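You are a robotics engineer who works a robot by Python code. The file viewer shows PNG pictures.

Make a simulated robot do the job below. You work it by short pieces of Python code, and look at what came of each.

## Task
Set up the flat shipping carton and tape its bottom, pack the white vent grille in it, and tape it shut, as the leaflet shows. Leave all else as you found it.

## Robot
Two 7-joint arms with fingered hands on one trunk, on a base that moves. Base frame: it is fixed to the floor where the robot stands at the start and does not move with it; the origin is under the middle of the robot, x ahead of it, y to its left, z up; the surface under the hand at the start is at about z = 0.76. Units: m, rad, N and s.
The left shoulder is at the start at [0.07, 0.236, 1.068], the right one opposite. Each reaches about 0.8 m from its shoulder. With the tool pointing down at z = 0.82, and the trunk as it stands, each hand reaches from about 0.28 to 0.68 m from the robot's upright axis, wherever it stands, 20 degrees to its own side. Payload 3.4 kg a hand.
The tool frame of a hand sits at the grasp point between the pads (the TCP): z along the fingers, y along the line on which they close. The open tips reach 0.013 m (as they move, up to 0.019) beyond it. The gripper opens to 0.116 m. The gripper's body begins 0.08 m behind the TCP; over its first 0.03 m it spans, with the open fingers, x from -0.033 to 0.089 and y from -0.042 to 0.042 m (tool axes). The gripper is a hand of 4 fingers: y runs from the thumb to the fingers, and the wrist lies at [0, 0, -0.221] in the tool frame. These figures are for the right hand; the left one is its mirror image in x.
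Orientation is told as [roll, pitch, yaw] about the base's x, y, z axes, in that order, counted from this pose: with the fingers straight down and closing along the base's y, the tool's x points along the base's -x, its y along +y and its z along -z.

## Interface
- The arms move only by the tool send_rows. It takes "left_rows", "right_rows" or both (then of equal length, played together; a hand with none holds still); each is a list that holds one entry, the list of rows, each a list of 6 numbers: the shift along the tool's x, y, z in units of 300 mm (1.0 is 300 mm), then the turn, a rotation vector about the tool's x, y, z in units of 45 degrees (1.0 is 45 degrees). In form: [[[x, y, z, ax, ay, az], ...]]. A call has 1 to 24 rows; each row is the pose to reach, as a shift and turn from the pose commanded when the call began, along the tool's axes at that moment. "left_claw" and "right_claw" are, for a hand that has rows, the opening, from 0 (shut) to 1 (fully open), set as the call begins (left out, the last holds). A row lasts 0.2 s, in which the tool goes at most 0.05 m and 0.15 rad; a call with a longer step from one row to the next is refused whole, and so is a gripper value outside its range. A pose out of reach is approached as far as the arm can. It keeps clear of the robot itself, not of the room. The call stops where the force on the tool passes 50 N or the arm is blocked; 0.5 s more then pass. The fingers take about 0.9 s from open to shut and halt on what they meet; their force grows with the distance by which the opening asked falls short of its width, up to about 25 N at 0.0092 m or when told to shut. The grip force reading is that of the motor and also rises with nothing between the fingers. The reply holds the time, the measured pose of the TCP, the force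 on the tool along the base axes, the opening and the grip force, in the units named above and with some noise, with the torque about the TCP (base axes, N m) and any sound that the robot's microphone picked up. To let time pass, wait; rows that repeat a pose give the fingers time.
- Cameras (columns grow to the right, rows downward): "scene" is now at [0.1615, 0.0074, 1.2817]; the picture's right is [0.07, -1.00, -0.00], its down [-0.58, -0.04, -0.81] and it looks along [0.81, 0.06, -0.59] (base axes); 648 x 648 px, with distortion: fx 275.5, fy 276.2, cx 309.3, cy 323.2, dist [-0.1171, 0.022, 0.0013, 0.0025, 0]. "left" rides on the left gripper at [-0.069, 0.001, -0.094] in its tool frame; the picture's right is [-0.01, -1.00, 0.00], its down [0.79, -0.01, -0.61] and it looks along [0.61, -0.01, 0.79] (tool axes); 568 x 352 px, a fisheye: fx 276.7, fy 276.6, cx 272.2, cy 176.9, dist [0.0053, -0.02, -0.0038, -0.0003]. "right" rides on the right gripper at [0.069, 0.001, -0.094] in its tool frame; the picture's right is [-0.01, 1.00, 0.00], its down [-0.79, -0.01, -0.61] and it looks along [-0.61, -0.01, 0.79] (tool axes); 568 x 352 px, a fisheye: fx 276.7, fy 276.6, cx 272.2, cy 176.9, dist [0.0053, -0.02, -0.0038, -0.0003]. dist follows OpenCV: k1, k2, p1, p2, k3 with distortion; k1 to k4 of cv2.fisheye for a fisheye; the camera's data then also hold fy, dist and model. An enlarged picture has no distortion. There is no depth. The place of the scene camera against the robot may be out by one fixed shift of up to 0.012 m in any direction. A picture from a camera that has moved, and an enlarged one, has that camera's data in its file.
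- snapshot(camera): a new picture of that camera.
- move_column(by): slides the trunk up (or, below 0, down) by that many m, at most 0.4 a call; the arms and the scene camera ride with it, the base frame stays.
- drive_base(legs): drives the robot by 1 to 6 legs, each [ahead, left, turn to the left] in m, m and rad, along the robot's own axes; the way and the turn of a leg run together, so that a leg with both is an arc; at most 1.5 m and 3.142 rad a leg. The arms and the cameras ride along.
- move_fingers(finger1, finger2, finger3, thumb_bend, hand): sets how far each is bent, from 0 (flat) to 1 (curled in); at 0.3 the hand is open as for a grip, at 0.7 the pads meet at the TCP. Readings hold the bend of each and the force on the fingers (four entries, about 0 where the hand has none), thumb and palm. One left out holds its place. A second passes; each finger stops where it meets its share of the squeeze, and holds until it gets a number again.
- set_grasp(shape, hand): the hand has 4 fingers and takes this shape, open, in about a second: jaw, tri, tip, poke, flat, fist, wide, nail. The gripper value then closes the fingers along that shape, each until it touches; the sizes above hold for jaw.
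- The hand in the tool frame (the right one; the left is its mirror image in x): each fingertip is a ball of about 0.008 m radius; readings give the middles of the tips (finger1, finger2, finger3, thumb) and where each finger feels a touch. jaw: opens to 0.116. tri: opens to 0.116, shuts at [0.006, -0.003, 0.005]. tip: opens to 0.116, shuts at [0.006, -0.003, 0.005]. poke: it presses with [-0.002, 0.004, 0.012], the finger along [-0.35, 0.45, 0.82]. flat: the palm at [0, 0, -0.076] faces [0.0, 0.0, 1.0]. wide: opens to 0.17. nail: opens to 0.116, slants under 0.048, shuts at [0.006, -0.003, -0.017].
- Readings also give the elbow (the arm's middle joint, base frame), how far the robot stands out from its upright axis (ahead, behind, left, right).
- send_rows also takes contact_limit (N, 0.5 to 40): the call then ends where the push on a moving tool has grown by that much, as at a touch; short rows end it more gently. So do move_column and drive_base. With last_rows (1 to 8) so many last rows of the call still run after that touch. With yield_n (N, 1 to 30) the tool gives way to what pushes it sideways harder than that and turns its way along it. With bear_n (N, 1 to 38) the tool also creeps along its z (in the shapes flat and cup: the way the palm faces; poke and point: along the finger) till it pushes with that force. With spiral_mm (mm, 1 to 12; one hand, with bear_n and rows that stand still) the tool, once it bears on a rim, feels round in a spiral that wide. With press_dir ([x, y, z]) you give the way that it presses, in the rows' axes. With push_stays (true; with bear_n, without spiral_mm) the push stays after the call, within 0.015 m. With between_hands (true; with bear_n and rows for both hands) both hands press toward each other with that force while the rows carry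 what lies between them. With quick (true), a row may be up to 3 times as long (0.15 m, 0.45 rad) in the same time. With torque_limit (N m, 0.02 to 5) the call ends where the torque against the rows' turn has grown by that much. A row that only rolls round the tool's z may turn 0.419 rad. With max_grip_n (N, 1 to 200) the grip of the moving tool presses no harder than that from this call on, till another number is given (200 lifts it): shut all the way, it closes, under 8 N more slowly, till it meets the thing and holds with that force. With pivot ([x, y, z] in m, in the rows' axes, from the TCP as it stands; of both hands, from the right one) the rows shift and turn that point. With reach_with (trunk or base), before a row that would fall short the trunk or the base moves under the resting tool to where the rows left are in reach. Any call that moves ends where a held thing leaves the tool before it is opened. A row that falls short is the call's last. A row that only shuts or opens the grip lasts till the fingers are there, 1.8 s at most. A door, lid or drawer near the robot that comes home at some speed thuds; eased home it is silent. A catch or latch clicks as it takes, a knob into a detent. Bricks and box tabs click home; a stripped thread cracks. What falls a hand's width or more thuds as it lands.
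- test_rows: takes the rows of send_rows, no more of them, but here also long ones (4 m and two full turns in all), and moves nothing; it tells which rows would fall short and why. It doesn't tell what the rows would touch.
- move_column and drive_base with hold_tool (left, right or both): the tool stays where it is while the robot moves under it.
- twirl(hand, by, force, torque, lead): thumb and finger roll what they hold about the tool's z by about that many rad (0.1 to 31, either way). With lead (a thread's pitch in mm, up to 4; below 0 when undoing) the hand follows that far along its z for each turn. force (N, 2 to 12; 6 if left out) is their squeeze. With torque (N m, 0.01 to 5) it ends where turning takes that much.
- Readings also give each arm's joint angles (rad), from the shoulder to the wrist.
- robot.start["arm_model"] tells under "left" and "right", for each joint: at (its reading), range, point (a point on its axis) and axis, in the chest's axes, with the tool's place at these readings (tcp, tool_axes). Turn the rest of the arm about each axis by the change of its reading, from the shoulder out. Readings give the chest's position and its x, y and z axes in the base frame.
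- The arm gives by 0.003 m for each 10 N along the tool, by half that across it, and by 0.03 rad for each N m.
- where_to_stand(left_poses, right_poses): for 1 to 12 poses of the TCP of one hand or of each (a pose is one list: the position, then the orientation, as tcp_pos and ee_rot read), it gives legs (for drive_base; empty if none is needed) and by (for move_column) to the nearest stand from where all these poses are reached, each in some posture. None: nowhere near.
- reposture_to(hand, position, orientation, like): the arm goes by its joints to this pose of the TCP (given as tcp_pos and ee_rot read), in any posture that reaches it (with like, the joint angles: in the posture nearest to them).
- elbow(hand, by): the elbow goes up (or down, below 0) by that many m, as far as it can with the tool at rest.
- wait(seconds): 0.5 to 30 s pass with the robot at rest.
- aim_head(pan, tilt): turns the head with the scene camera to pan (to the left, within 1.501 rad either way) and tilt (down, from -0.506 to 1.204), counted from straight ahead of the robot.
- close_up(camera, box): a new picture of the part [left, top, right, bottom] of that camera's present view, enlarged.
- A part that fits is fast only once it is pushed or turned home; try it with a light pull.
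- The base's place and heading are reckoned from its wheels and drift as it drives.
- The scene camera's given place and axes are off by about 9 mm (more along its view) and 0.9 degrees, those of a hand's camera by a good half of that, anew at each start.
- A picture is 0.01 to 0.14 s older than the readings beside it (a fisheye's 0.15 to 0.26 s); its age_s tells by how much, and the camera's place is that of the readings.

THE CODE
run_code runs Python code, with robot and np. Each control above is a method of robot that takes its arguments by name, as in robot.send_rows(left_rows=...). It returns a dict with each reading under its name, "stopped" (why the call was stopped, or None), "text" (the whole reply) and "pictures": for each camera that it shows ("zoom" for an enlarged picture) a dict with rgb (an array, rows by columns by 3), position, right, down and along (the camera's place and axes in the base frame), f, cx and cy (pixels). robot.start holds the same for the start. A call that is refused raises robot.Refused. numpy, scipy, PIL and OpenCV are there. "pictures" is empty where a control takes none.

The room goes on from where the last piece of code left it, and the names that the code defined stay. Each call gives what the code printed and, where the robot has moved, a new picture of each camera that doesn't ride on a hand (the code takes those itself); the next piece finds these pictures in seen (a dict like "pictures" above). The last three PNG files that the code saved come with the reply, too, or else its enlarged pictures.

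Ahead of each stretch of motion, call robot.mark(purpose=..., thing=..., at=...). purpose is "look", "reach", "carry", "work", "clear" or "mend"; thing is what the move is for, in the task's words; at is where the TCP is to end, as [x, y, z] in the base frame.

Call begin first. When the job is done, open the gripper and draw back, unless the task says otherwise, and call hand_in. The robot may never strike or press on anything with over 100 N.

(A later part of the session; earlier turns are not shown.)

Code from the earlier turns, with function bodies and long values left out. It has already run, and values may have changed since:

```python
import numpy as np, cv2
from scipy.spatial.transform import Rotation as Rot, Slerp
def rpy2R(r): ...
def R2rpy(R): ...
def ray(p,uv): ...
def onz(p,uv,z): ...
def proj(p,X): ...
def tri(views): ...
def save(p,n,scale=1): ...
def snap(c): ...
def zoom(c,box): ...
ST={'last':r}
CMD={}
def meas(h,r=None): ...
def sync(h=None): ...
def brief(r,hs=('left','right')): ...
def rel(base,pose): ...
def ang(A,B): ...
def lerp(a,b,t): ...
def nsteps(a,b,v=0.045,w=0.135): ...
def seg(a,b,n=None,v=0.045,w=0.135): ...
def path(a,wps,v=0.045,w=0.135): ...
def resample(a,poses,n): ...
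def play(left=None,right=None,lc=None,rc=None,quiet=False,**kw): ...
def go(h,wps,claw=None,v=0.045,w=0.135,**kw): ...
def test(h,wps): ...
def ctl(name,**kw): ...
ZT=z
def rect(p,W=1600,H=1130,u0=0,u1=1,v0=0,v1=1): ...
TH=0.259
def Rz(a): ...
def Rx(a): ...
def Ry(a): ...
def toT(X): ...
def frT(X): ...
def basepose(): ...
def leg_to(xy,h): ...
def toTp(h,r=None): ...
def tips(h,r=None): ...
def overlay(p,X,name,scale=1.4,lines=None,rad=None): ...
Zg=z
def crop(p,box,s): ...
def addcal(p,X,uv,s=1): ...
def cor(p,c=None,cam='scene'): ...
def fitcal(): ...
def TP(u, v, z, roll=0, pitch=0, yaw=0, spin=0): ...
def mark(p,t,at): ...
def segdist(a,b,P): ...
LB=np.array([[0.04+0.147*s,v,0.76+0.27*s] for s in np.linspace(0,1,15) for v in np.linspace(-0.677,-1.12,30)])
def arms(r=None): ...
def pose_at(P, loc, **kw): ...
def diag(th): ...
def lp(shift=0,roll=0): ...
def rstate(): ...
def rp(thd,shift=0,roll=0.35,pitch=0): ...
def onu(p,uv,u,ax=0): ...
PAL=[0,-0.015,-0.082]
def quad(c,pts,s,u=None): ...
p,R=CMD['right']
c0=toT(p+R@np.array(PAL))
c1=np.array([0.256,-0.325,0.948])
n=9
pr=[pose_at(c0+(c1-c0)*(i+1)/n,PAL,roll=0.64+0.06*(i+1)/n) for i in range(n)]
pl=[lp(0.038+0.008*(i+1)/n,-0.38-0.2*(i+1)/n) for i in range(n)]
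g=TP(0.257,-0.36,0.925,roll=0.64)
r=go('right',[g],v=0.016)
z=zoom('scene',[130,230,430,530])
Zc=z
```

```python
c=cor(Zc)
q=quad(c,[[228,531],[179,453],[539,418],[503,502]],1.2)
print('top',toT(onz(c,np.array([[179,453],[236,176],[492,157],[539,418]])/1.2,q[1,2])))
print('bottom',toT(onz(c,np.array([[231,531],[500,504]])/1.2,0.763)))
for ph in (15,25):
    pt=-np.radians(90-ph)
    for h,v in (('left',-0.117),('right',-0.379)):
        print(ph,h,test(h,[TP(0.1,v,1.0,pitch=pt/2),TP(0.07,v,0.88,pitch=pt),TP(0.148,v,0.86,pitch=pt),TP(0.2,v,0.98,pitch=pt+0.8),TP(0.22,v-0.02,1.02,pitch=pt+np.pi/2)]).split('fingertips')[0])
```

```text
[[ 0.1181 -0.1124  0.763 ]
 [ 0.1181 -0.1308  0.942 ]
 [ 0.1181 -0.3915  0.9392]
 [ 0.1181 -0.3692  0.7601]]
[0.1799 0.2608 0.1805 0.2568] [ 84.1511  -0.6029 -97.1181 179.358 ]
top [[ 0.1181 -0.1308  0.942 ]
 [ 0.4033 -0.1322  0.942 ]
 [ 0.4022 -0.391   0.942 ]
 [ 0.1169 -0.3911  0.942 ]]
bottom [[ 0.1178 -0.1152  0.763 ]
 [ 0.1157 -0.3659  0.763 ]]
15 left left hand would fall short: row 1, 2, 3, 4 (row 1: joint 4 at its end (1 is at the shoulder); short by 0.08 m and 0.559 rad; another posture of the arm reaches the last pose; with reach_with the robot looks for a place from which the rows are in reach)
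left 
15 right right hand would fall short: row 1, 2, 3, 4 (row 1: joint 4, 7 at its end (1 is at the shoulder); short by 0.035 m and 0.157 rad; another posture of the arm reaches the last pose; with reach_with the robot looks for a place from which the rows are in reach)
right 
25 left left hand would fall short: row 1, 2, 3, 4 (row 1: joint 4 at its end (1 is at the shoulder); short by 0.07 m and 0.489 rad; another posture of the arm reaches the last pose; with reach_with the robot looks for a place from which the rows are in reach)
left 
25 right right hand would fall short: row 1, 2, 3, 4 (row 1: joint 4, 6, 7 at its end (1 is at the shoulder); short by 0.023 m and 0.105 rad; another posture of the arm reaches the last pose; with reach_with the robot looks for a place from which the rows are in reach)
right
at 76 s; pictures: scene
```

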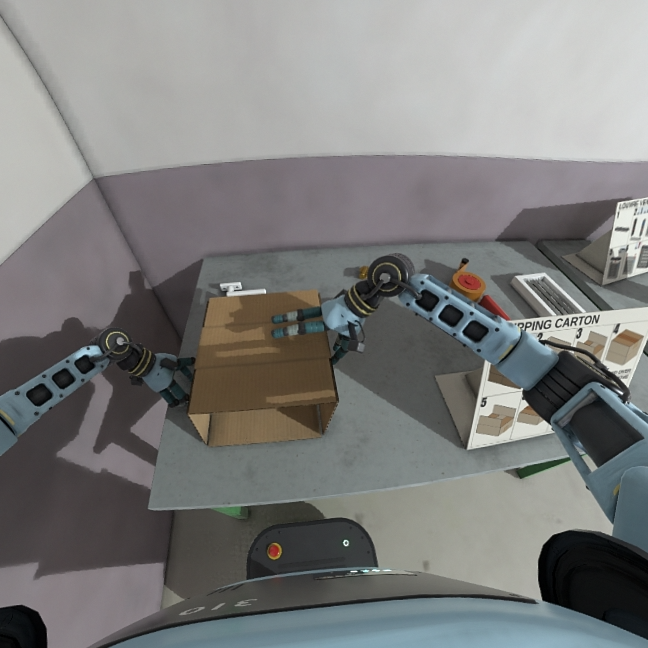

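```python
AM=robot.start['arm_model']
def fk(h,q):
    m=AM[h];R=np.eye(3);t=np.zeros(3);pts=[];axs=[]
    for i in range(7):
        a=R@np.array(m['axis'][i]);p=R@np.array(m['point'][i])+t;a/=np.linalg.norm(a)
        pts.append(p);axs.append(a)
        Ri=Rot.from_rotvec(a*(q[i]-m['at'][i])).as_matrix()
        R=Ri@R;t=Ri@(t-p)+p
    TA=np.array(m['tool_axes']).T
    return R@np.array(m['tcp'])+t,R@TA,np.array(pts),np.array(axs)
def chest(r=None):
    r=r or ST['last'];return np.array(r['chest position']),np.array(r['chest axes']).T
for h in ('left','right'):
    p,R,pts,ax=fk(h,r[h+'_joint angles']);cp,cR=chest()
    print(h,cp+cR@p-meas(h)[0],ang(cR@R,meas(h)[1]),cp+cR@pts[3]-r[h+'_elbow'])
print(toT(chest()[0]))
def stand(u,v,z,hd=0): return frT([u,v,z]),Rz(TH+hd)
def ik(h,pose,q0,ch,it=60,qref=None):
    cp,cR=ch;P=cR.T@(pose[0]-cp);RR=cR.T@pose[1]
    rg=np.array(AM[h]['range']);lo,hi=rg[:,0]+0.02,rg[:,1]-0.02;mid=(lo+hi)/2
    q=np.array(q0,float)
    if qref is None: qref=np.array([0.9,0.75,-1.2,1.5,-1.7,1.2,0.])
    for k in range(it):
        p,R,pts,ax=fk(h,q)
        e=np.r_[P-p,0.25*Rot.from_matrix(RR@R.T).as_rotvec()]
        J=np.r_[np.cross(ax,p-pts).T,0.25*ax.T]
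        g=0.05*(qref-q)*[1,1,1,0.2,0.2,0.2,0]-0.3*((q-mid)/(hi-mid))**9
        if k>it-10:g*=0
        free=np.ones(7)
        for _ in range(3):
            Jf=J*free;Ji=Jf.T@np.linalg.inv(Jf@Jf.T+1e-4*np.eye(6))
            dq=Ji@e+(np.eye(7)-Ji@Jf)@(g*free)
            bad=((q>=hi)&(dq>0))|((q<=lo)&(dq<0))
            if not bad.any():break
            free[bad]=0
        dq*=min(1,0.3/np.abs(dq).max()) if np.abs(dq).max()>0 else 1
        q=np.clip(q+dq,lo,hi)
    p,R,pts,ax=fk(h,q)
    return q,np.linalg.norm(P-p),ang(RR,R),toT(cp+cR@pts[3]),toT(cp+cR@pts[5])
def study(h,poses,ch,q0=None):
    q=np.array(ST['last'][h+'_joint angles'] if q0 is None else q0)
    for ps in poses:
        q,ep,er,el,w=ik(h,ps,q,ch)
        print(h[0],'tcp',np.round(toT(ps[0]),3),'err %.3f %.2f'%(ep,er),'q',np.round(q,2),'el',np.round(el,2),'wr',np.round(w,2),'dL %.3f'%min(segdist(w,el,LB),segdist(w,toT(ps[0]),LB)))
    return q
a,b=cor(ZT),cor(Zg)
for n,p1,p2 in [('hub',[224,255],[229,461]),('roller top',[139,187],[187,343]),('handle front L',[343,283],[335,553]),('handle front R',[357,273],[369,548]),('plate corner',[330,381],[249,655])]:
    X,e=tri([(a,p1),(b,np.array(p2)/1.6)]);print(n,toT(X),e)
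```

```text
left [-0.0019 -0.0008  0.0028] 0.0027211450426209353 [ 0.0008 -0.0004  0.0019]
right [-0.0037  0.0005  0.0039] 0.00479621468379986 [-0.0023  0.0003  0.0045]
[-0.2278 -0.3158  1.2075]
hub [ 0.4888 -0.8721  0.8457] [0.0009, 0.0009]
roller top [ 0.5474 -0.8725  0.8698] [0.0013, 0.0013]
handle front L [ 0.431  -0.895   0.8354] [0.002, 0.002]
handle front R [ 0.4428 -0.9209  0.8278] [0.0008, 0.0008]
plate corner [ 0.422  -0.8729  0.7906] [0.0005, 0.0005]
at 76 s; pictures: none, as the robot has not moved
```

```python
def gunpose(P,dd,beta,Lg=0.18):
    d=np.array([np.cos(dd),np.sin(dd),0]);t=np.array([-np.sin(dd),np.cos(dd),0])
    x=np.cos(beta)*t+np.sin(beta)*np.array([0,0,1.])
    R=np.array([x,np.cross(d,x),d]).T
    return frT(np.array(P)+Lg*x),Rz(TH)@R
def tapestudy(C,dd,top,ch):
    dd=np.radians(dd);t=np.array([-np.sin(dd),np.cos(dd),0]);d=np.array([np.cos(dd),np.sin(dd),0]);C=np.array([*C,top])
    z=np.array([0,0,1.])
    ps=[gunpose(C-0.14*t-0.05*z,dd,np.radians(120)),gunpose(C-0.13*t+0.01*z,dd,np.radians(80)),gunpose(C-0.08*t+0.01*z,dd,np.radians(45)),gunpose(C+0.13*t+0.01*z,dd,np.radians(40)),gunpose(C+0.14*t-0.05*z,dd,np.radians(-15))]
    study('right',ps,ch,[0.9,0.75,-1.2,1.5,-1.,1.2,0.])
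    lp_=TP(*(C+0.09*t+0.065*d+0.01*z),roll=-0.6,yaw=dd-np.pi/2,spin=np.pi/2)
    study('left',[lp_],ch)
for C,dd,ch in [((0.22,-0.28),45,stand(-0.25,-0.36,1.2)),((0.22,-0.28),60,stand(-0.25,-0.36,1.2)),((0.2,-0.25),90,stand(-0.22,-0.45,1.2,0.45)),((0.24,-0.3),0,stand(-0.32,-0.25,1.25))]:
    print(C,dd);tapestudy(C,dd,0.955,ch)
```

```text
(0.22, -0.28) 45
r tcp [ 0.383 -0.443  1.061] err 0.000 0.00 q [ 1.08  0.88 -1.37  1.66 -1.99 -0.15 -0.95] el [-0.01 -0.79  1.11] wr [ 0.23 -0.6   1.06] dL 0.057
r tcp [ 0.29  -0.35   1.142] err 0.000 0.00 q [ 0.45  0.4  -0.54  2.12 -2.55  0.64 -1.64] el [-0.05 -0.69  0.98] wr [ 0.13 -0.51  1.14] dL 0.162
r tcp [ 0.187 -0.247  1.092] err 0.000 0.00 q [-0.25 -0.31 -0.62  2.23 -2.84  0.74 -2.98] el [-0.22 -0.5   0.95] wr [ 0.03 -0.4   1.09] dL 0.320
r tcp [ 0.031 -0.091  1.081] err 0.034 0.30 q [-0.3  -0.2  -1.02  1.96 -2.84  0.28 -2.98] el [-0.25 -0.52  0.94] wr [-0.06 -0.29  1.03] dL 0.374
r tcp [-0.002 -0.058  0.858] err 0.061 0.63 q [ 0.42 -0.   -1.42  1.37 -2.84  0.02 -2.98] el [-0.07 -0.57  0.95] wr [ 0.01 -0.28  0.89] dL 0.217
l tcp [ 0.202 -0.17   0.965] err 0.000 0.00 q [ 1.33  0.82 -1.38  1.4  -1.15  1.68 -0.19] el [0.02 0.06 1.16] wr [ 0.29 -0.08  1.15] dL 0.509
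(0.22, -0.28) 60
r tcp [ 0.419 -0.395  1.061] err 0.000 0.00 q [ 0.83  0.41 -0.7   1.18 -0.98  0.65 -2.41] el [ 0.02 -0.69  1.04] wr [ 0.31 -0.59  1.06] dL 0.050
r tcp [ 0.306 -0.329  1.142] err 0.000 0.00 q [ 1.    0.73 -1.07  1.87 -1.7   0.21 -1.99] el [ 0.01 -0.76  1.09] wr [ 0.19 -0.52  1.14] dL 0.127
r tcp [ 0.179 -0.256  1.092] err 0.000 0.00 q [ 0.32  0.38 -0.79  2.21 -2.57  0.53 -2.34] el [-0.08 -0.68  0.96] wr [ 0.07 -0.45  1.09] dL 0.193
r tcp [-0.012 -0.146  1.081] err 0.016 0.13 q [-0.37  0.   -1.05  2.28 -2.84  0.52 -2.98] el [-0.27 -0.57  0.94] wr [-0.09 -0.36  1.06] dL 0.368
r tcp [-0.052 -0.123  0.858] err 0.052 0.50 q [ 0.43  0.27 -1.52  1.69 -2.84  0.01 -2.98] el [-0.07 -0.64  0.96] wr [-0.02 -0.35  0.89] dL 0.191
l tcp [ 0.175 -0.179  0.965] err 0.000 0.00 q [ 1.14  0.99 -1.18  1.69 -1.2   1.54  0.13] el [-0.02  0.09  1.14] wr [ 0.24 -0.07  1.15] dL 0.499
(0.2, -0.25) 90
r tcp [ 0.43  -0.25   1.061] err 0.000 0.00 q [ 0.87  0.47 -0.62  1.02 -0.88  0.92 -2.52] el [ 0.18 -0.64  1.06] wr [ 0.43 -0.47  1.06] dL 0.046
r tcp [ 0.299 -0.25   1.142] err 0.000 0.00 q [ 0.64  0.7  -0.56  1.84 -1.26  0.6  -2.56] el [ 0.15 -0.72  1.04] wr [ 0.3  -0.47  1.14] dL 0.030
r tcp [ 0.153 -0.25   1.092] err 0.000 0.00 q [ 0.57  0.95 -0.95  2.31 -2.22  0.15 -2.26] el [ 0.13 -0.77  1.06] wr [ 0.15 -0.47  1.09] dL 0.062
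r tcp [-0.068 -0.25   1.081] err 0.028 0.07 q [-0.45  0.32 -1.    2.49 -2.84  0.38 -2.92] el [-0.12 -0.73  0.95] wr [-0.07 -0.45  1.05] dL 0.233
r tcp [-0.114 -0.25   0.858] err 0.054 0.44 q [ 0.41  0.65 -1.54  1.98 -2.84 -0.1  -2.98] el [ 0.09 -0.72  0.99] wr [ 0.01 -0.44  0.9 ] dL 0.064
l tcp [ 0.11  -0.185  0.965] err 0.000 0.00 q [ 1.11  0.84 -1.16  1.8  -1.31  1.43  0.42] el [-0.18  0.04  1.12] wr [ 0.11 -0.06  1.15] dL 0.493
(0.24, -0.3) 0
r tcp [ 0.24  -0.53   1.061] err 0.000 0.00 q [-0.14 -0.15  0.22  2.11 -2.58  0.46 -1.67] el [-0.26 -0.45  0.98] wr [ 0.02 -0.53  1.06] dL 0.150
r tcp [ 0.24  -0.399  1.142] err 0.017 0.13 q [-0.12 -0.38 -0.03  2.22 -2.84  0.52 -2.39] el [-0.26 -0.38  1.  ] wr [ 0.02 -0.44  1.11] dL 0.284
r tcp [ 0.24  -0.253  1.092] err 0.031 0.27 q [-0.17 -0.38 -0.29  1.87 -2.84  0.08 -2.98] el [-0.27 -0.38  1.  ] wr [ 0.03 -0.32  1.04] dL 0.384
r tcp [ 0.24  -0.032  1.081] err 0.070 0.54 q [ 0.14 -0.38 -0.55  1.29 -2.84 -0.24 -2.98] el [-0.19 -0.37  1.01] wr [ 0.05 -0.19  0.99] dL 0.442
r tcp [0.24  0.014 0.858] err 0.079 0.81 q [ 0.72 -0.38 -0.93  0.31 -2.84 -0.3  -2.98] el [-0.08 -0.36  1.08] wr [ 0.12 -0.2   0.91] dL 0.402
l tcp [ 0.305 -0.21   0.965] err 0.102 0.18 q [ 1.45 -0.19 -1.45  0.16 -1.53  1.86 -1.18] el [ 0.01 -0.09  1.22] wr [ 0.3  -0.17  1.19] dL 0.486
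at 76 s; pictures: none, as the robot has not moved
```

```python
LIN=[0.019,0,0.004];RIN=[-0.019,0,0.004]
gl=pose_at([0.26,-0.104,0.851],LIN,roll=-0.5,spin=np.pi/2)
gr=pose_at([0.26,-0.402,0.851],RIN,roll=0.5,spin=np.pi/2)
gr0=TP(0.257,-0.43,0.935,roll=0.5,spin=0.35)
gr1=pose_at([0.26,-0.425,0.90],RIN,roll=0.45,spin=1.2)
mark('reach','carton',gr[0])
pr=path(CMD['right'],[gr0,gr1,gr],w=0.14)
pl=path(CMD['left'],[pose_at([0.26,-0.095,0.81],LIN,roll=-0.53,spin=np.pi/2),gl])
r=play(right=pr[:3],left=resample(CMD['left'],pl,len(pr))[:3],quiet=True)
r=ctl('set_grasp',shape='jaw',hand='right')
r=play(right=pr[3:],left=path(CMD['left'],[gl]),lc=0.47,rc=0.47,max_grip_n=200);arms()
print(toT(tips('left')),toT(tips('right')))
z=zoom('scene',[130,230,430,530]);save(z,'b.png',1.2);Zc=z
```

```text
t 80.3 stopped: None
  left [0.5538 0.1676 0.8443] [0.003 0.499 1.821] F [0.7, 0.4, -0.8] T [0.01, 0.0, -0.04] gap 0.0545 grip 0.0 ff [0.0, 0.0, 0.0, 0.1, 0.0, 0.0]
  right [ 0.6334 -0.1527  0.843 ] [-0.005 -0.514  1.831] F [-0.4, -0.2, 0.3] T [-0.01, 0.03, 0.04] gap 0.053 grip 0.0 ff [0.0, 0.9, 0.1, 0.1, 0.1, 0.0]
  | right_touch: [-, [-0.0185, 0.0394, 0.0142], -, -]
  left tcp [ 0.2624 -0.089   0.8443] wrist [0.264  0.0168 1.0384] elbow [-0.0122  0.1312  1.1107] leaflet d 0.608 q [0.935, 0.977, -1.213, 1.491, -1.419, 1.164, 0.326]
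  right tcp [ 0.2573 -0.419   0.843 ] wrist [ 0.2563 -0.5276  1.0354] elbow [ 0.0134 -0.7102  1.067 ] leaflet d 0.080 q [0.82, 0.703, -1.066, 1.562, -1.714, 1.201, 0.637]
[[ 0.2276 -0.0733  0.8322]
 [ 0.2274 -0.1083  0.8492]
 [ 0.2983 -0.1079  0.8498]
 [ 0.2983 -0.0749  0.831 ]] [[ 0.2236 -0.4334  0.829 ]
 [ 0.2228 -0.4003  0.8479]
 [ 0.2904 -0.3997  0.8484]
 [ 0.2925 -0.4325  0.8288]]
at 81 s; pictures: scene, b.png
```

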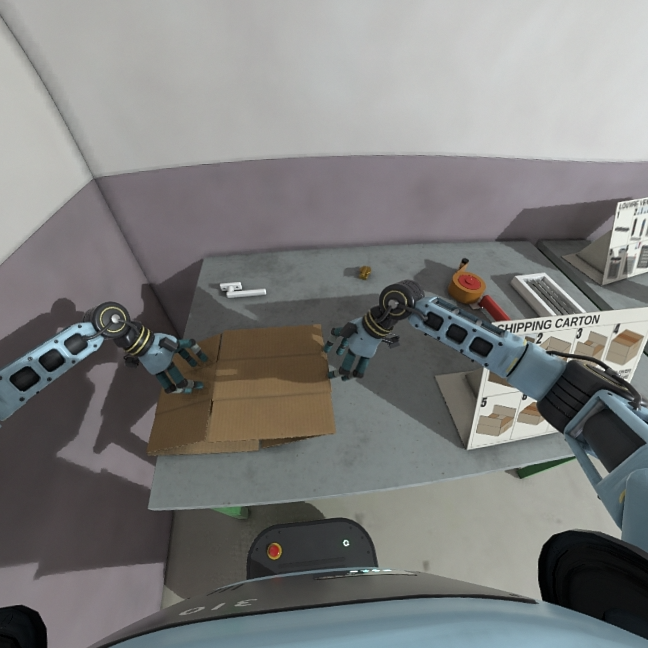

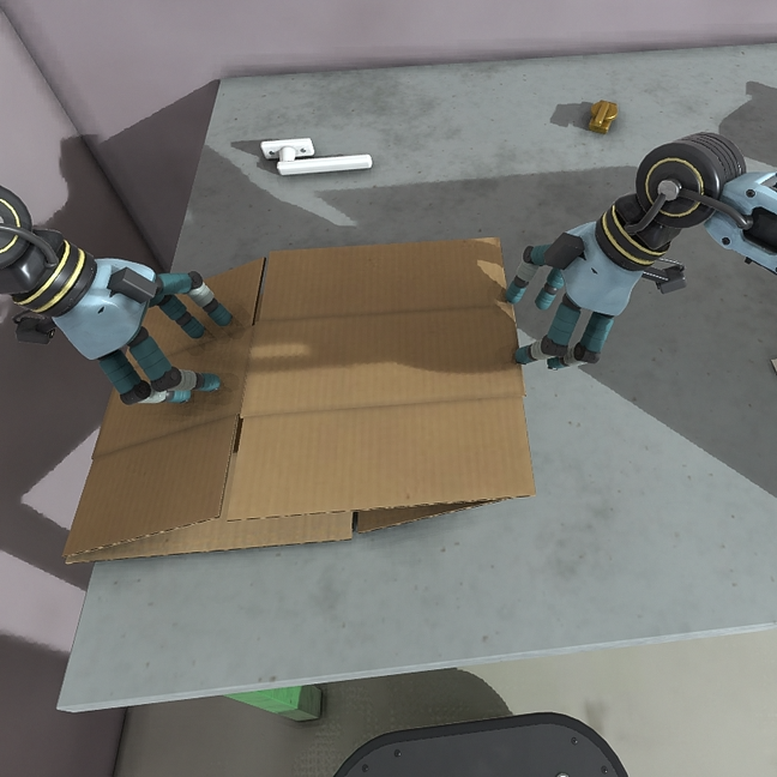

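```python
q=quad(cor(Zc),[[66,560],[223,517],[534,494],[354,539]],1.2)
gl=TP(0.26,0.072,0.80,spin=np.pi/2)
mark('mend','carton',gl[0])
r=go('left',[TP(0.26,-0.03,0.885,roll=-0.33,spin=np.pi/2),TP(0.26,0.06,0.85,roll=-0.05,spin=np.pi/2),gl],claw=0.36);arms()
gr=TP(0.257,-0.445,0.835,roll=0.05,spin=np.pi/2)
r=go('right',[TP(0.257,-0.44,0.845,roll=0.4,spin=np.pi/2),gr],claw=0.25,v=0.015);arms()
z=zoom('scene',[110,230,410,530]);save(z,'b.png',1.2);Zc=z
```

```text
[[ 0.1083  0.0299  0.763 ]
 [ 0.1083 -0.1296  0.8303]
 [ 0.1083 -0.3947  0.8034]
 [ 0.1083 -0.2238  0.7307]]
[0.1731 0.2665 0.1857 0.2557] [  22.8664   -5.7925 -156.972   172.7513]
t 82.5 stopped: None
  left [0.5139 0.32   0.7994] [ 0.004 -0.003  1.826] F [0.1, -0.4, 0.3] T [0.03, 0.04, 0.0] gap 0.0418 grip 0.2 ff [0.0, 0.1, 0.0, 0.1, 0.1, 0.0]
  left tcp [0.2628 0.0686 0.7994] wrist [0.2637 0.0679 1.0204] elbow [-0.0182  0.1375  1.1213] leaflet d 0.749 q [0.99, 1.026, -1.33, 1.374, -1.815, 1.262, 0.346]
  right tcp [ 0.2575 -0.4187  0.8428] wrist [ 0.2565 -0.5274  1.0352] elbow [ 0.0134 -0.7102  1.067 ] leaflet d 0.080 q [0.82, 0.705, -1.066, 1.564, -1.716, 1.199, 0.639]
t 84.1 stopped: None
  right [ 0.6391 -0.175   0.8348] [-0.003 -0.063  1.83 ] F [0.0, 0.1, 0.2] T [-0.01, -0.01, -0.01] gap 0.0288 grip 0.1 ff [0.0, 0.1, 0.0, 0.0, 0.0, 0.0]
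  left tcp [0.2629 0.0685 0.7993] wrist [0.2638 0.0679 1.0203] elbow [-0.0182  0.1375  1.1213] leaflet d 0.749 q [0.99, 1.028, -1.33, 1.375, -1.817, 1.26, 0.347]
  right tcp [ 0.2571 -0.442   0.8348] wrist [ 0.2564 -0.4559  1.0554] elbow [ 0.0466 -0.6792  1.0793] leaflet d 0.109 q [0.986, 0.583, -1.258, 1.564, -2.016, 1.48, 0.909]
at 84 s; pictures: scene, b.png
```

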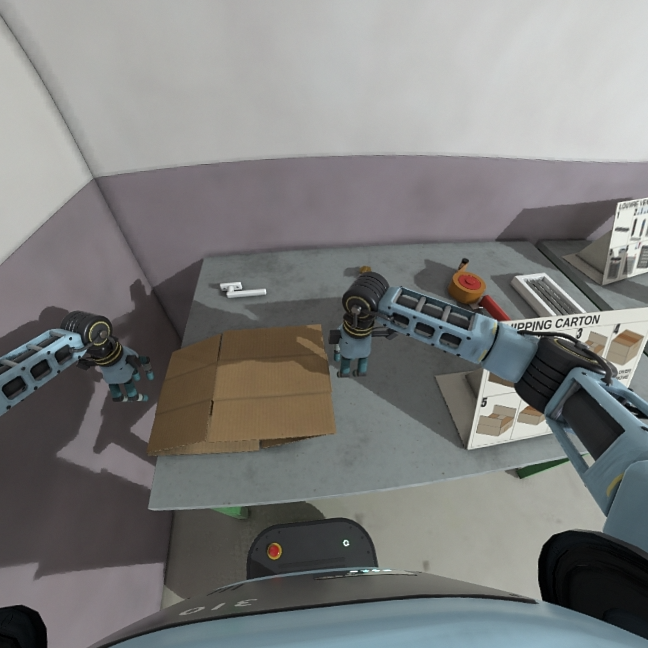

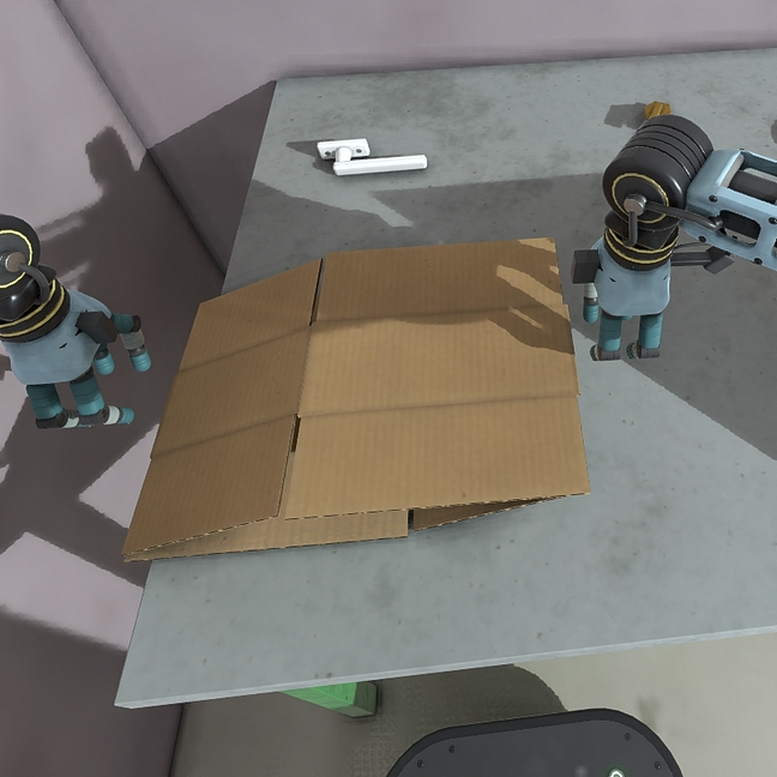

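```python
c=cor(Zc)
print('left edge',toT(onz(c,np.array([[123,555],[151,458],[180,372],[199,304]])/1.2,0.766)))
for z_ in (0.835,0.85):
    print(z_,'top joint',toT(onz(c,np.array([[284,518],[298,416],[312,324],[322,258]])/1.2,z_)),'corner',toT(onz(c,np.array([[590,493],[579,394],[566,304],[553,238]])/1.2,z_)))
print('bottom joint',toT(onz(c,np.array([[408,537]])/1.2,0.762)))
pr_=snap('right');save(pr_,'a.png',1.4);pl_=snap('left');save(pl_,'c.png',1.4)
```

```text
left edge [[0.1095 0.0295 0.766 ]
 [0.1992 0.0294 0.766 ]
 [0.2947 0.0246 0.766 ]
 [0.3851 0.0249 0.766 ]]
0.835 top joint [[ 0.1036 -0.1353  0.835 ]
 [ 0.1943 -0.135   0.835 ]
 [ 0.2951 -0.1361  0.835 ]
 [ 0.3823 -0.137   0.835 ]] corner [[ 0.097  -0.3923  0.835 ]
 [ 0.1884 -0.3972  0.835 ]
 [ 0.2913 -0.3995  0.835 ]
 [ 0.383  -0.3975  0.835 ]]
0.85 top joint [[ 0.0986 -0.1404  0.85  ]
 [ 0.1868 -0.1401  0.85  ]
 [ 0.2848 -0.1412  0.85  ]
 [ 0.3697 -0.1421  0.85  ]] corner [[ 0.0921 -0.3905  0.85  ]
 [ 0.1811 -0.3952  0.85  ]
 [ 0.2812 -0.3975  0.85  ]
 [ 0.3704 -0.3956  0.85  ]]
bottom joint [[ 0.099  -0.2272  0.762 ]]
at 84 s; pictures: a.png, c.png
```

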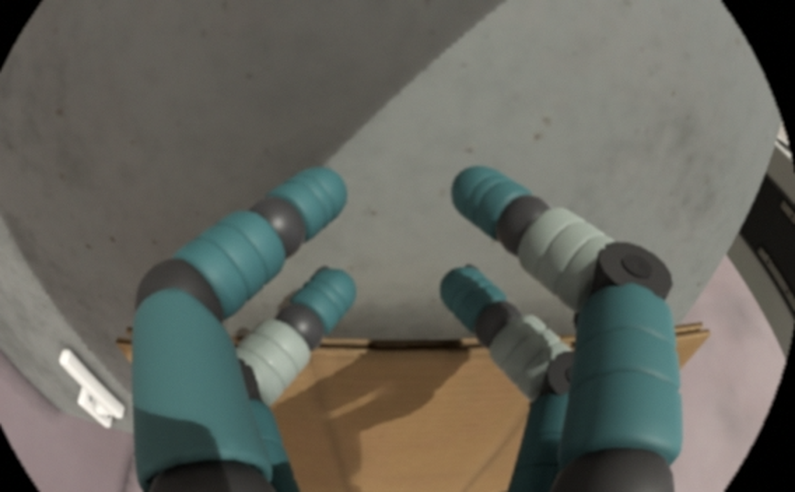

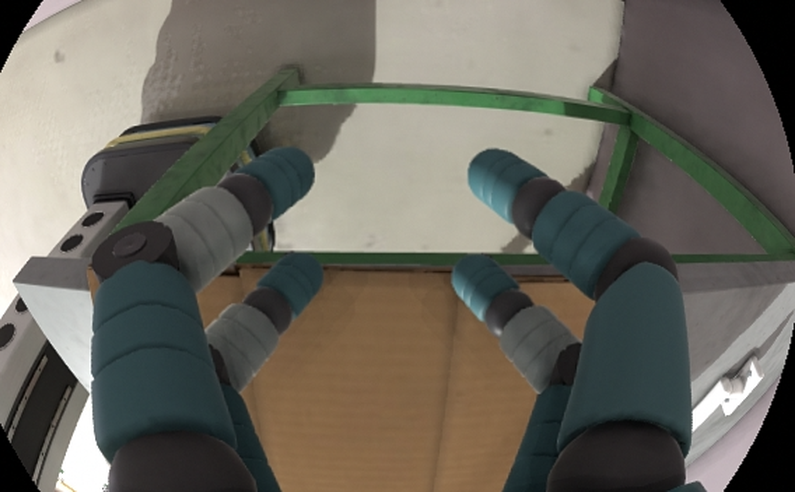

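```python
UC=0.245
def lball(vL,thd,lean,zb=None):
    t=np.radians(thd)
    if zb is None: zb=0.7718+0.038*np.sin(lean)
    dv=(0.009-(zb-0.762)*np.cos(t))/np.sin(t)
    if thd<60: dv=max(dv,0.006)
    return pose_at([UC,vL+dv,zb],LIN,roll=-lean,spin=np.pi/2)
def rball(vL,thd,lean=0.0,rho=0.145):
    t=np.radians(thd)
    if thd<88:
        v=vL-0.259-0.18*np.cos(t)-0.004*np.sin(t)-0.009;z=0.762+0.18*np.sin(t)-0.035
    else:
        v=vL-0.259-rho*np.cos(t)-0.013*np.sin(t);z=0.762+rho*np.sin(t)-0.013*np.cos(t)
    return pose_at([UC,v,z],RIN,roll=lean,spin=np.pi/2)
mark('mend','carton',rball(0.027,23)[0])
r=play(left=path(CMD['left'],[lball(0.033,23,0)],v=0.012),right=path(CMD['right'],[rball(0.025,23)],v=0.012))
ths=np.r_[np.linspace(26,50,6),np.linspace(55,87,8)]
vLs=-0.395+0.259+0.18*np.cos(np.radians(ths))
pl=[lball(v,t,0.28*np.clip((t-50)/40,0,1)) for v,t in zip(vLs,ths)]
pr=[rball(v,t) for v,t in zip(vLs,ths)]
mark('work','carton',pr[-1][0])
r=play(left=pl,right=pr);arms()
z=zoom('scene',[130,230,430,530]);save(z,'b.png',1.2);Zc=z
```

```text
t 85.4 stopped: None
  left [0.5022 0.3036 0.7735] [ 0.004 -0.003  1.826] F [0.4, 0.0, 0.1] T [-0.02, 0.0, 0.01] gap 0.0418 grip 0.1 ff [0.0, 0.0, 0.0, 0.0, 0.1, 0.0]
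  right [ 0.6236 -0.1631  0.7996] [-0.003 -0.01   1.829] F [-0.1, -0.2, -0.1] T [0.02, 0.01, 0.02] gap 0.0289 grip 0.0 ff [0.0, 0.0, 0.2, 0.0, 0.1, 0.0]
t 87.8 stopped: stopped in row 8 (left hand): the force on the tool passed its limit at 54 N (the readings are from after the stop); the commanded pose is now the measured one
  left [0.5079 0.2754 0.7743] [ 0.006 -0.038  1.844] F [-0.6, 4.9, -1.1] T [0.08, 0.1, 0.19] gap 0.0422 grip 0.0 ff [0.0, 0.6, 5.1, 0.0, 0.0, 0.0]
  right [ 0.6234 -0.1589  0.866 ] [-0.004 -0.012  1.832] F [-0.4, 0.1, 0.6] T [0.04, 0.02, -0.04] gap 0.029 grip 0.0 ff [0.0, 0.0, 0.5, 0.0, 0.0, 0.0]
  | left_touch: [-, [0.0244, 0.0314, 0.0114], [0.0232, -0.0326, 0.0128], -]
  | right_touch: [-, -, [-0.0263, -0.033, -0.0162], -]
  left tcp [0.2456 0.027  0.7743] wrist [0.2471 0.0186 0.9951] elbow [-0.0154  0.1338  1.1073] leaflet d 0.699 q [0.944, 0.981, -1.361, 1.478, -1.925, 1.25, 0.539]
  right tcp [ 0.246  -0.4224  0.866 ] wrist [ 0.2451 -0.4251  1.087 ] elbow [ 0.0565 -0.6705  1.0871] leaflet d 0.122 q [1.038, 0.546, -1.258, 1.637, -2.014, 1.599, 1.009]
at 88 s; hardest force stop 54 N; pictures: scene, b.png
```

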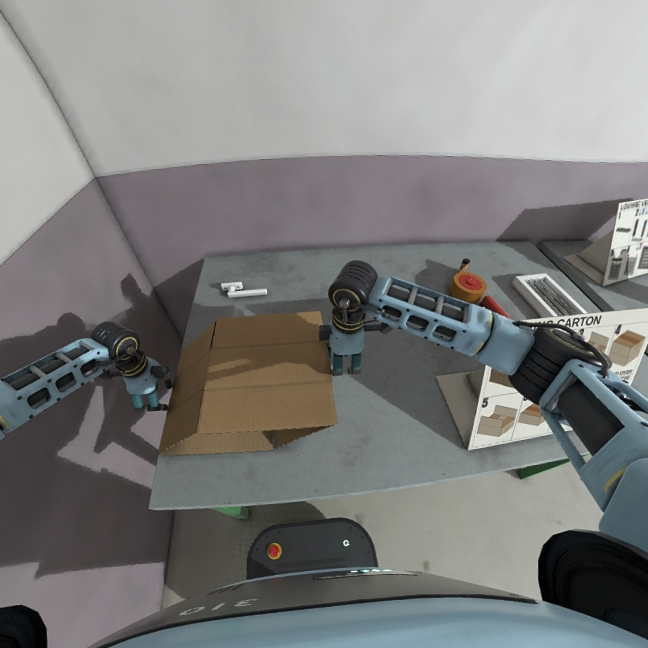

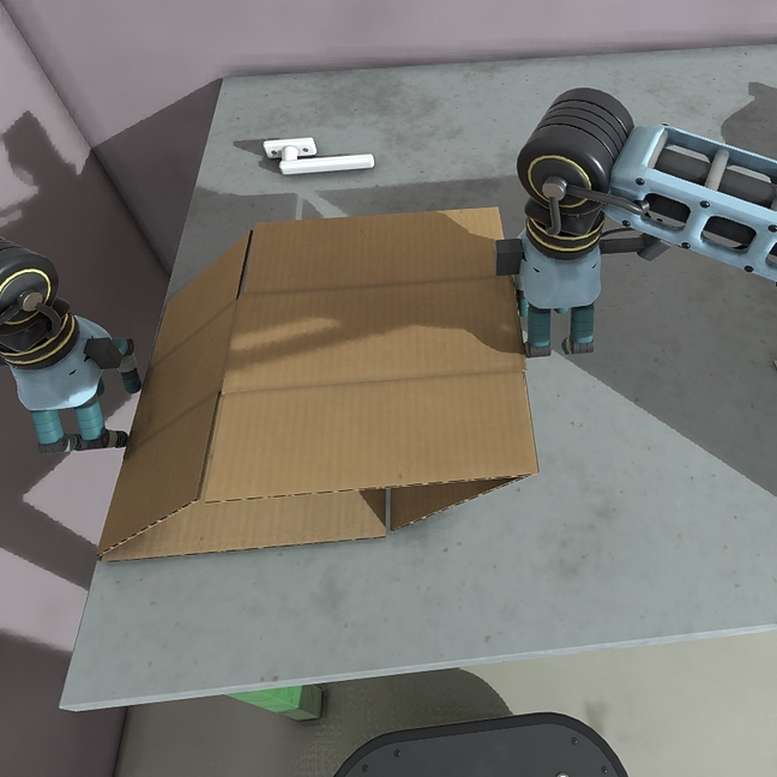

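```python
c=cor(Zc)
print('left edge',toT(onz(c,np.array([[99,556],[124,455],[148,372],[168,301]])/1.2,0.766)),'table',toT(onz(c,np.array([[61,708],[221,78]])/1.2,0.76)),basepose())
def lball(vL,thd,lean,zb=None):
    t=np.radians(thd)
    if zb is None: zb=0.7765+0.038*np.sin(lean)
    dv=(0.009-(zb-0.762)*np.cos(t))/np.sin(t)
    if thd<60: dv=max(dv,0.003)
    return pose_at([UC,vL+dv,zb],LIN,roll=-lean,spin=np.pi/2)
mark('mend','carton',TP(UC,0.029,0.78)[0])
r=go('left',[TP(UC,0.029,0.775,spin=np.pi/2),TP(UC,0.028,0.781,spin=np.pi/2)]);print(toT(tips('left')))
ths=np.linspace(45,87,10)
vLs=-0.392+0.259+0.18*np.cos(np.radians(ths))
pl=[lball(v,t,0.28*np.clip((t-50)/40,0,1)) for v,t in zip(vLs,ths)]
pr=[rball(v,t) for v,t in zip(vLs,ths)]
mark('work','carton',pr[-1][0])
r=play(left=pl,right=pr,contact_limit=10);arms()
z=zoom('scene',[130,230,430,530]);save(z,'b.png',1.2);Zc=z
```

```text
left edge [[ 0.1071  0.0014  0.766 ]
 [ 0.2003  0.0025  0.766 ]
 [ 0.2924 -0.0002  0.766 ]
 [ 0.3862 -0.0023  0.766 ]] table [[-0.0032  0.0035  0.76  ]
 [ 0.8383  0.007   0.76  ]] [ 0.1392 -0.1762  0.261 ]
t 88.7 stopped: None
  left [0.5071 0.2776 0.7816] [-0.006  0.003  1.823] F [0.5, 1.3, 0.6] T [0.0, -0.01, -0.05] gap 0.0422 grip 0.0 ff [0.0, 0.1, 0.0, 0.0, 0.1, 0.0]
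  | right_touch: [-, -, [-0.0273, -0.0342, -0.0175], -]
[[0.2167 0.0485 0.7761]
 [0.2163 0.01   0.7763]
 [0.2739 0.0104 0.7762]
 [0.2748 0.0474 0.7764]]
t 94.2 stopped: None
  left [0.5377 0.1583 0.786 ] [0.    0.265 1.825] F [-0.8, 1.2, 0.5] T [0.05, -0.01, 0.0] gap 0.0421 grip 0.1 ff [0.1, 0.4, 1.1, 0.0, 0.1, 0.1]
  right [ 0.6229 -0.1607  0.9102] [-0.003 -0.003  1.831] F [0.4, -1.4, 0.1] T [0.02, -0.02, -0.04] gap 0.0294 grip 0.0 ff [0.0, 0.5, 0.5, 0.1, 0.0, 0.0]
  | left_touch: [-, [0.025, 0.0306, 0.008], [0.0239, -0.0308, 0.0111], -]
  | right_touch: [-, [-0.027, 0.0421, -0.0319], [-0.0265, -0.0427, -0.0323], -]
  left tcp [ 0.2444 -0.0938  0.786 ] wrist [ 0.2447 -0.0359  0.9993] elbow [-0.0073  0.1139  1.0901] leaflet d 0.607 q [0.89, 0.888, -1.279, 1.543, -1.758, 1.161, 0.562]
  right tcp [ 0.2451 -0.424   0.9102] wrist [ 0.2444 -0.4247  1.1312] elbow [ 0.0642 -0.6732  1.1038] leaflet d 0.129 q [1.103, 0.557, -1.216, 1.691, -1.953, 1.698, 1.038]
at 94 s; pictures: scene, b.png
```

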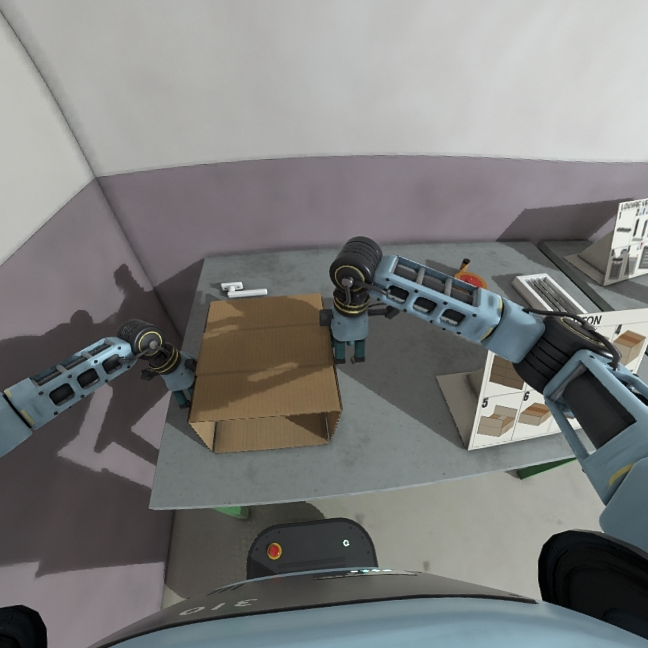

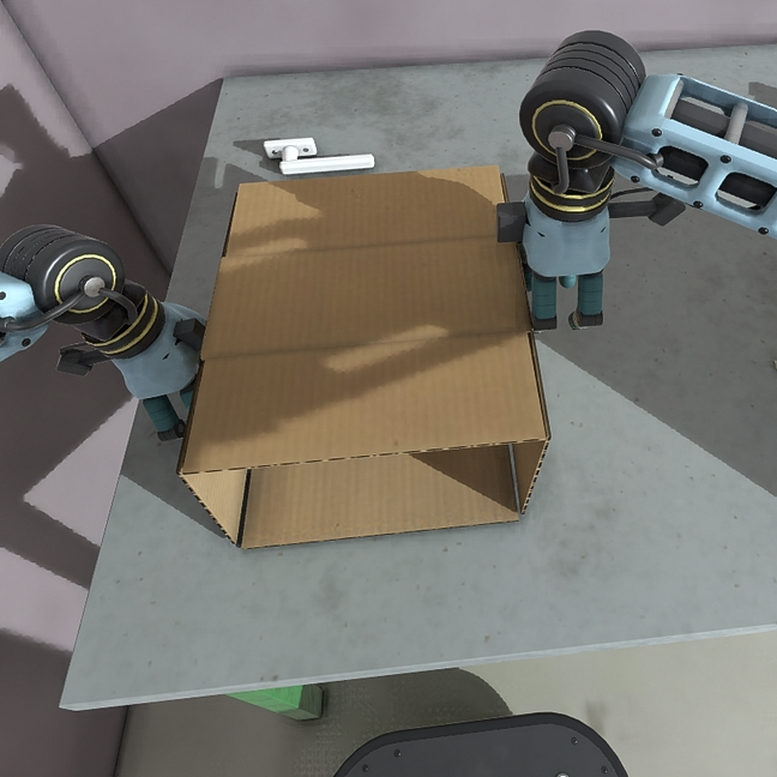

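```python
q=quad(cor(Zc),[[240,547],[180,473],[549,438],[522,518]],1.2)
vL=-0.123
ths=np.linspace(91,122,8)
pl=[lball(vL,t,0.28+0.52*min(1,(t-87)/30)) for t in ths]
pr=[rball(vL,t) for t in ths]
mark('work','carton',pr[-1][0])
r=play(left=pl,right=pr,contact_limit=10);arms()
z=zoom('scene',[110,230,410,530]);save(z,'a.png',1.0)
if not r['stopped']:
    s=np.linspace(0,1,11)[1:]
    pl=[];pr=[]
    for k in s:
        t=122-32*k;lean=0.8-0.55*k
        pl.append(lball(vL+0.003*k,t,lean,zb=0.804+(0.852-0.804)*k))
        pr.append(rball(vL-0.003*min(1,3*k),t,0.25*k,0.145-0.055*k))
    mark('reach','carton',pr[-1][0])
    r=play(left=pl,right=pr,lc=0.42,rc=0.42);arms()
    z=zoom('scene',[130,230,430,530]);save(z,'b.png',1.2);Zc=z
```

```text
[[ 0.1023 -0.1233  0.763 ]
 [ 0.1023 -0.1327  0.9432]
 [ 0.1023 -0.394   0.9398]
 [ 0.1023 -0.3829  0.7594]]
[0.1805 0.2612 0.1807 0.2596] [ 87.0049  -0.7565 -93.5004 179.2149]
t 98.5 stopped: None
  left [0.5297 0.1832 0.7943] [-0.002  0.804  1.822] F [-0.4, 1.2, -0.6] T [0.0, 0.05, 0.05] gap 0.0421 grip 0.1 ff [0.0, 0.4, 1.4, 0.1, 0.0, 0.0]
  right [ 0.5981 -0.074   0.8974] [-0.001 -0.001  1.833] F [0.5, -1.7, 0.7] T [-0.01, -0.03, -0.02] gap 0.0293 grip 0.0 ff [0.0, 0.9, 0.6, 0.0, 0.0, 0.0]
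  | left_touch: [-, [0.0256, 0.0282, 0.0074], [0.024, -0.0309, 0.0105], -]
  | right_touch: [-, [-0.0233, 0.024, 0.0141], [-0.0229, -0.0247, 0.0148], -]
  left tcp [ 0.2431 -0.0677  0.7943] wrist [0.2439 0.0914 0.9476] elbow [-0.0342  0.1247  1.0737] leaflet d 0.630 q [0.67, 0.922, -1.025, 1.21, -1.107, 1.162, -0.141]
  right tcp [ 0.2433 -0.3339  0.8974] wrist [ 0.2431 -0.3341  1.1184] elbow [ 0.0886 -0.6007  1.0968] leaflet d 0.141 q [1.127, 0.276, -1.285, 1.489, -2.012, 1.677, 1.127]
t 101.1 stopped: None
  left [0.5358 0.1615 0.8531] [-0.004  0.258  1.819] F [-0.5, 0.1, 0.0] T [0.03, 0.0, -0.01] gap 0.0486 grip 0.1 ff [0.0, 0.0, 0.1, 0.1, 0.1, 0.0]
  right [ 0.6195 -0.1557  0.852 ] [-0.007 -0.247  1.832] F [0.2, 0.8, 0.5] T [0.02, 0.0, 0.03] gap 0.0485 grip 0.0 ff [0.0, 0.0, 0.0, 0.1, 0.1, 0.0]
  left tcp [ 0.2434 -0.0902  0.8531] wrist [ 0.2431 -0.0339  1.0668] elbow [-0.0102  0.1295  1.1172] leaflet d 0.602 q [0.979, 0.976, -1.241, 1.686, -1.703, 1.279, 0.621]
  right tcp [ 0.2431 -0.4183  0.852 ] wrist [ 0.2416 -0.4723  1.0663] elbow [ 0.0316 -0.6967  1.0783] leaflet d 0.109 q [0.925, 0.656, -1.175, 1.669, -1.92, 1.386, 0.894]
at 101 s; pictures: scene, a.png, b.png
```

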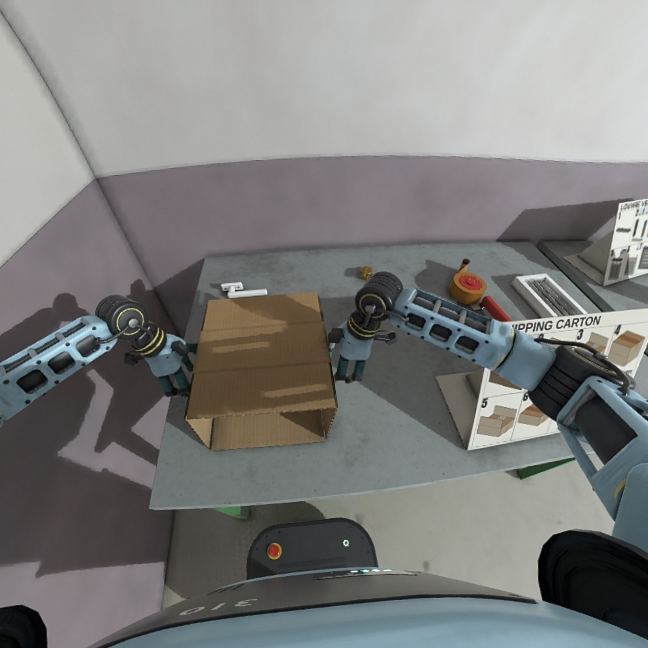

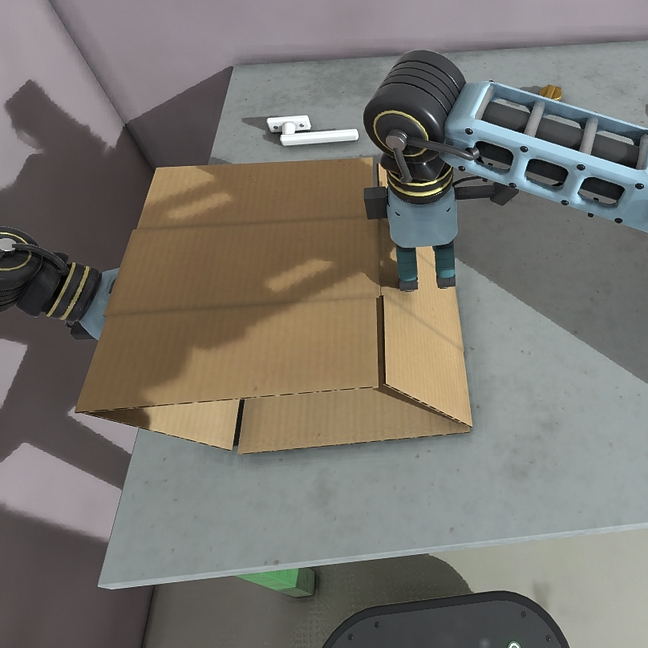

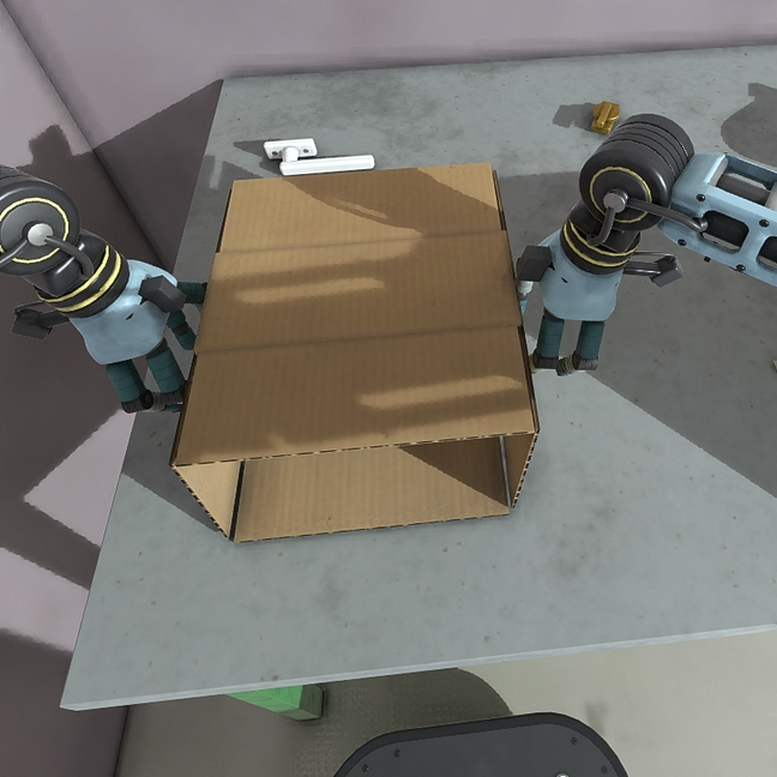

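```python
q=quad(cor(Zc),[[233,540],[171,466],[537,430],[511,514]],1.2)
print('top',toT(onz(cor(Zc),np.array([[171,466],[233,182],[492,163],[537,430]])/1.2,0.942)))
def shifted(h,d): return (CMD[h][0]+Rz(TH)@np.array(d,float),CMD[h][1])
r=play(left=seg(CMD['left'],shifted('left',[0.007,-0.012,0]),n=4),right=seg(CMD['right'],shifted('right',[0.007,0.012,0]),n=4),contact_limit=4)
print(toT(tips('left')),toT(tips('right')))
def rigid(pose,c0,c1,Rt):
    # move a pose with a body whose point c0 goes to c1 while it turns by Rt (table frame)
    Rw=Rz(TH)@Rt@Rz(-TH)
    return frT(c1)+Rw@(pose[0]-frT(c0)),Rw@pose[1]
c0=np.array([0.25,-0.256,0.851])
def standup(h,n=16):
    out=[]
    for k in np.linspace(0,1,n+1)[1:]:
        a=np.pi/2*np.clip((k-0.08)/0.87,0,1)
        zc=0.76+0.1425*np.sin(a)+0.091*np.cos(a)+0.02*min(1,k/0.12)
        out.append(rigid(CMD[h],c0,[0.25+0.01*k,-0.256,zc],Ry(-a)))
    return out
for h in ('left','right'): print(test(h,standup(h)).split('fingertips')[0])
```

```text
[[ 0.1094 -0.1158  0.763 ]
 [ 0.1094 -0.1241  0.9411]
 [ 0.1094 -0.3866  0.9404]
 [ 0.1094 -0.374   0.7523]]
[0.1783 0.2625 0.1885 0.2584] [ 87.3368  -0.1596 -93.8375 177.631 ]
top [[ 0.109  -0.1245  0.942 ]
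 [ 0.3956 -0.1269  0.942 ]
 [ 0.3949 -0.3872  0.942 ]
 [ 0.1087 -0.3864  0.942 ]]
t 102.4 stopped: stopped in row 4 (right hand): the force on the tool changed by as much as was asked; the commanded pose now lies on the row's line, as far along as the tool got
  left [0.5401 0.1587 0.8535] [-0.004  0.258  1.821] F [-0.7, 2.0, -0.6] T [0.01, -0.03, 0.02] gap 0.0488 grip 0.1 ff [0.0, 0.8, 2.0, 0.0, 0.1, 0.1]
  right [ 0.6209 -0.1501  0.8514] [-0.007 -0.247  1.832] F [0.4, -3.0, -0.8] T [-0.03, 0.02, -0.07] gap 0.0489 grip 0.1 ff [0.0, 0.8, 1.9, 0.0, 0.0, 0.1]
  | left_touch: [-, [0.0241, 0.0343, 0.0113], [0.0242, -0.0348, 0.0128], -]
  | right_touch: [-, [-0.0261, 0.0322, 0.0049], [-0.0242, -0.033, 0.0058], -]
[[ 0.2148 -0.0761  0.8441]
 [ 0.2153 -0.1136  0.8535]
 [ 0.2782 -0.1141  0.854 ]
 [ 0.279  -0.0777  0.8439]] [[ 0.2133 -0.4304  0.8426]
 [ 0.2145 -0.394   0.8519]
 [ 0.2787 -0.394   0.8511]
 [ 0.2777 -0.4311  0.8436]]
every row is in reach
left 
right hand would fall short: row 10, 11, 12, 13, 14, 15, 16 (row 10: joint 5 at its end (1 is at the shoulder); short by 0.002 m and 0.14 rad; another posture of the arm reaches the last pose; with reach_with the robot looks for a place from which the rows are in reach)
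right
at 102 s; pictures: scene
```

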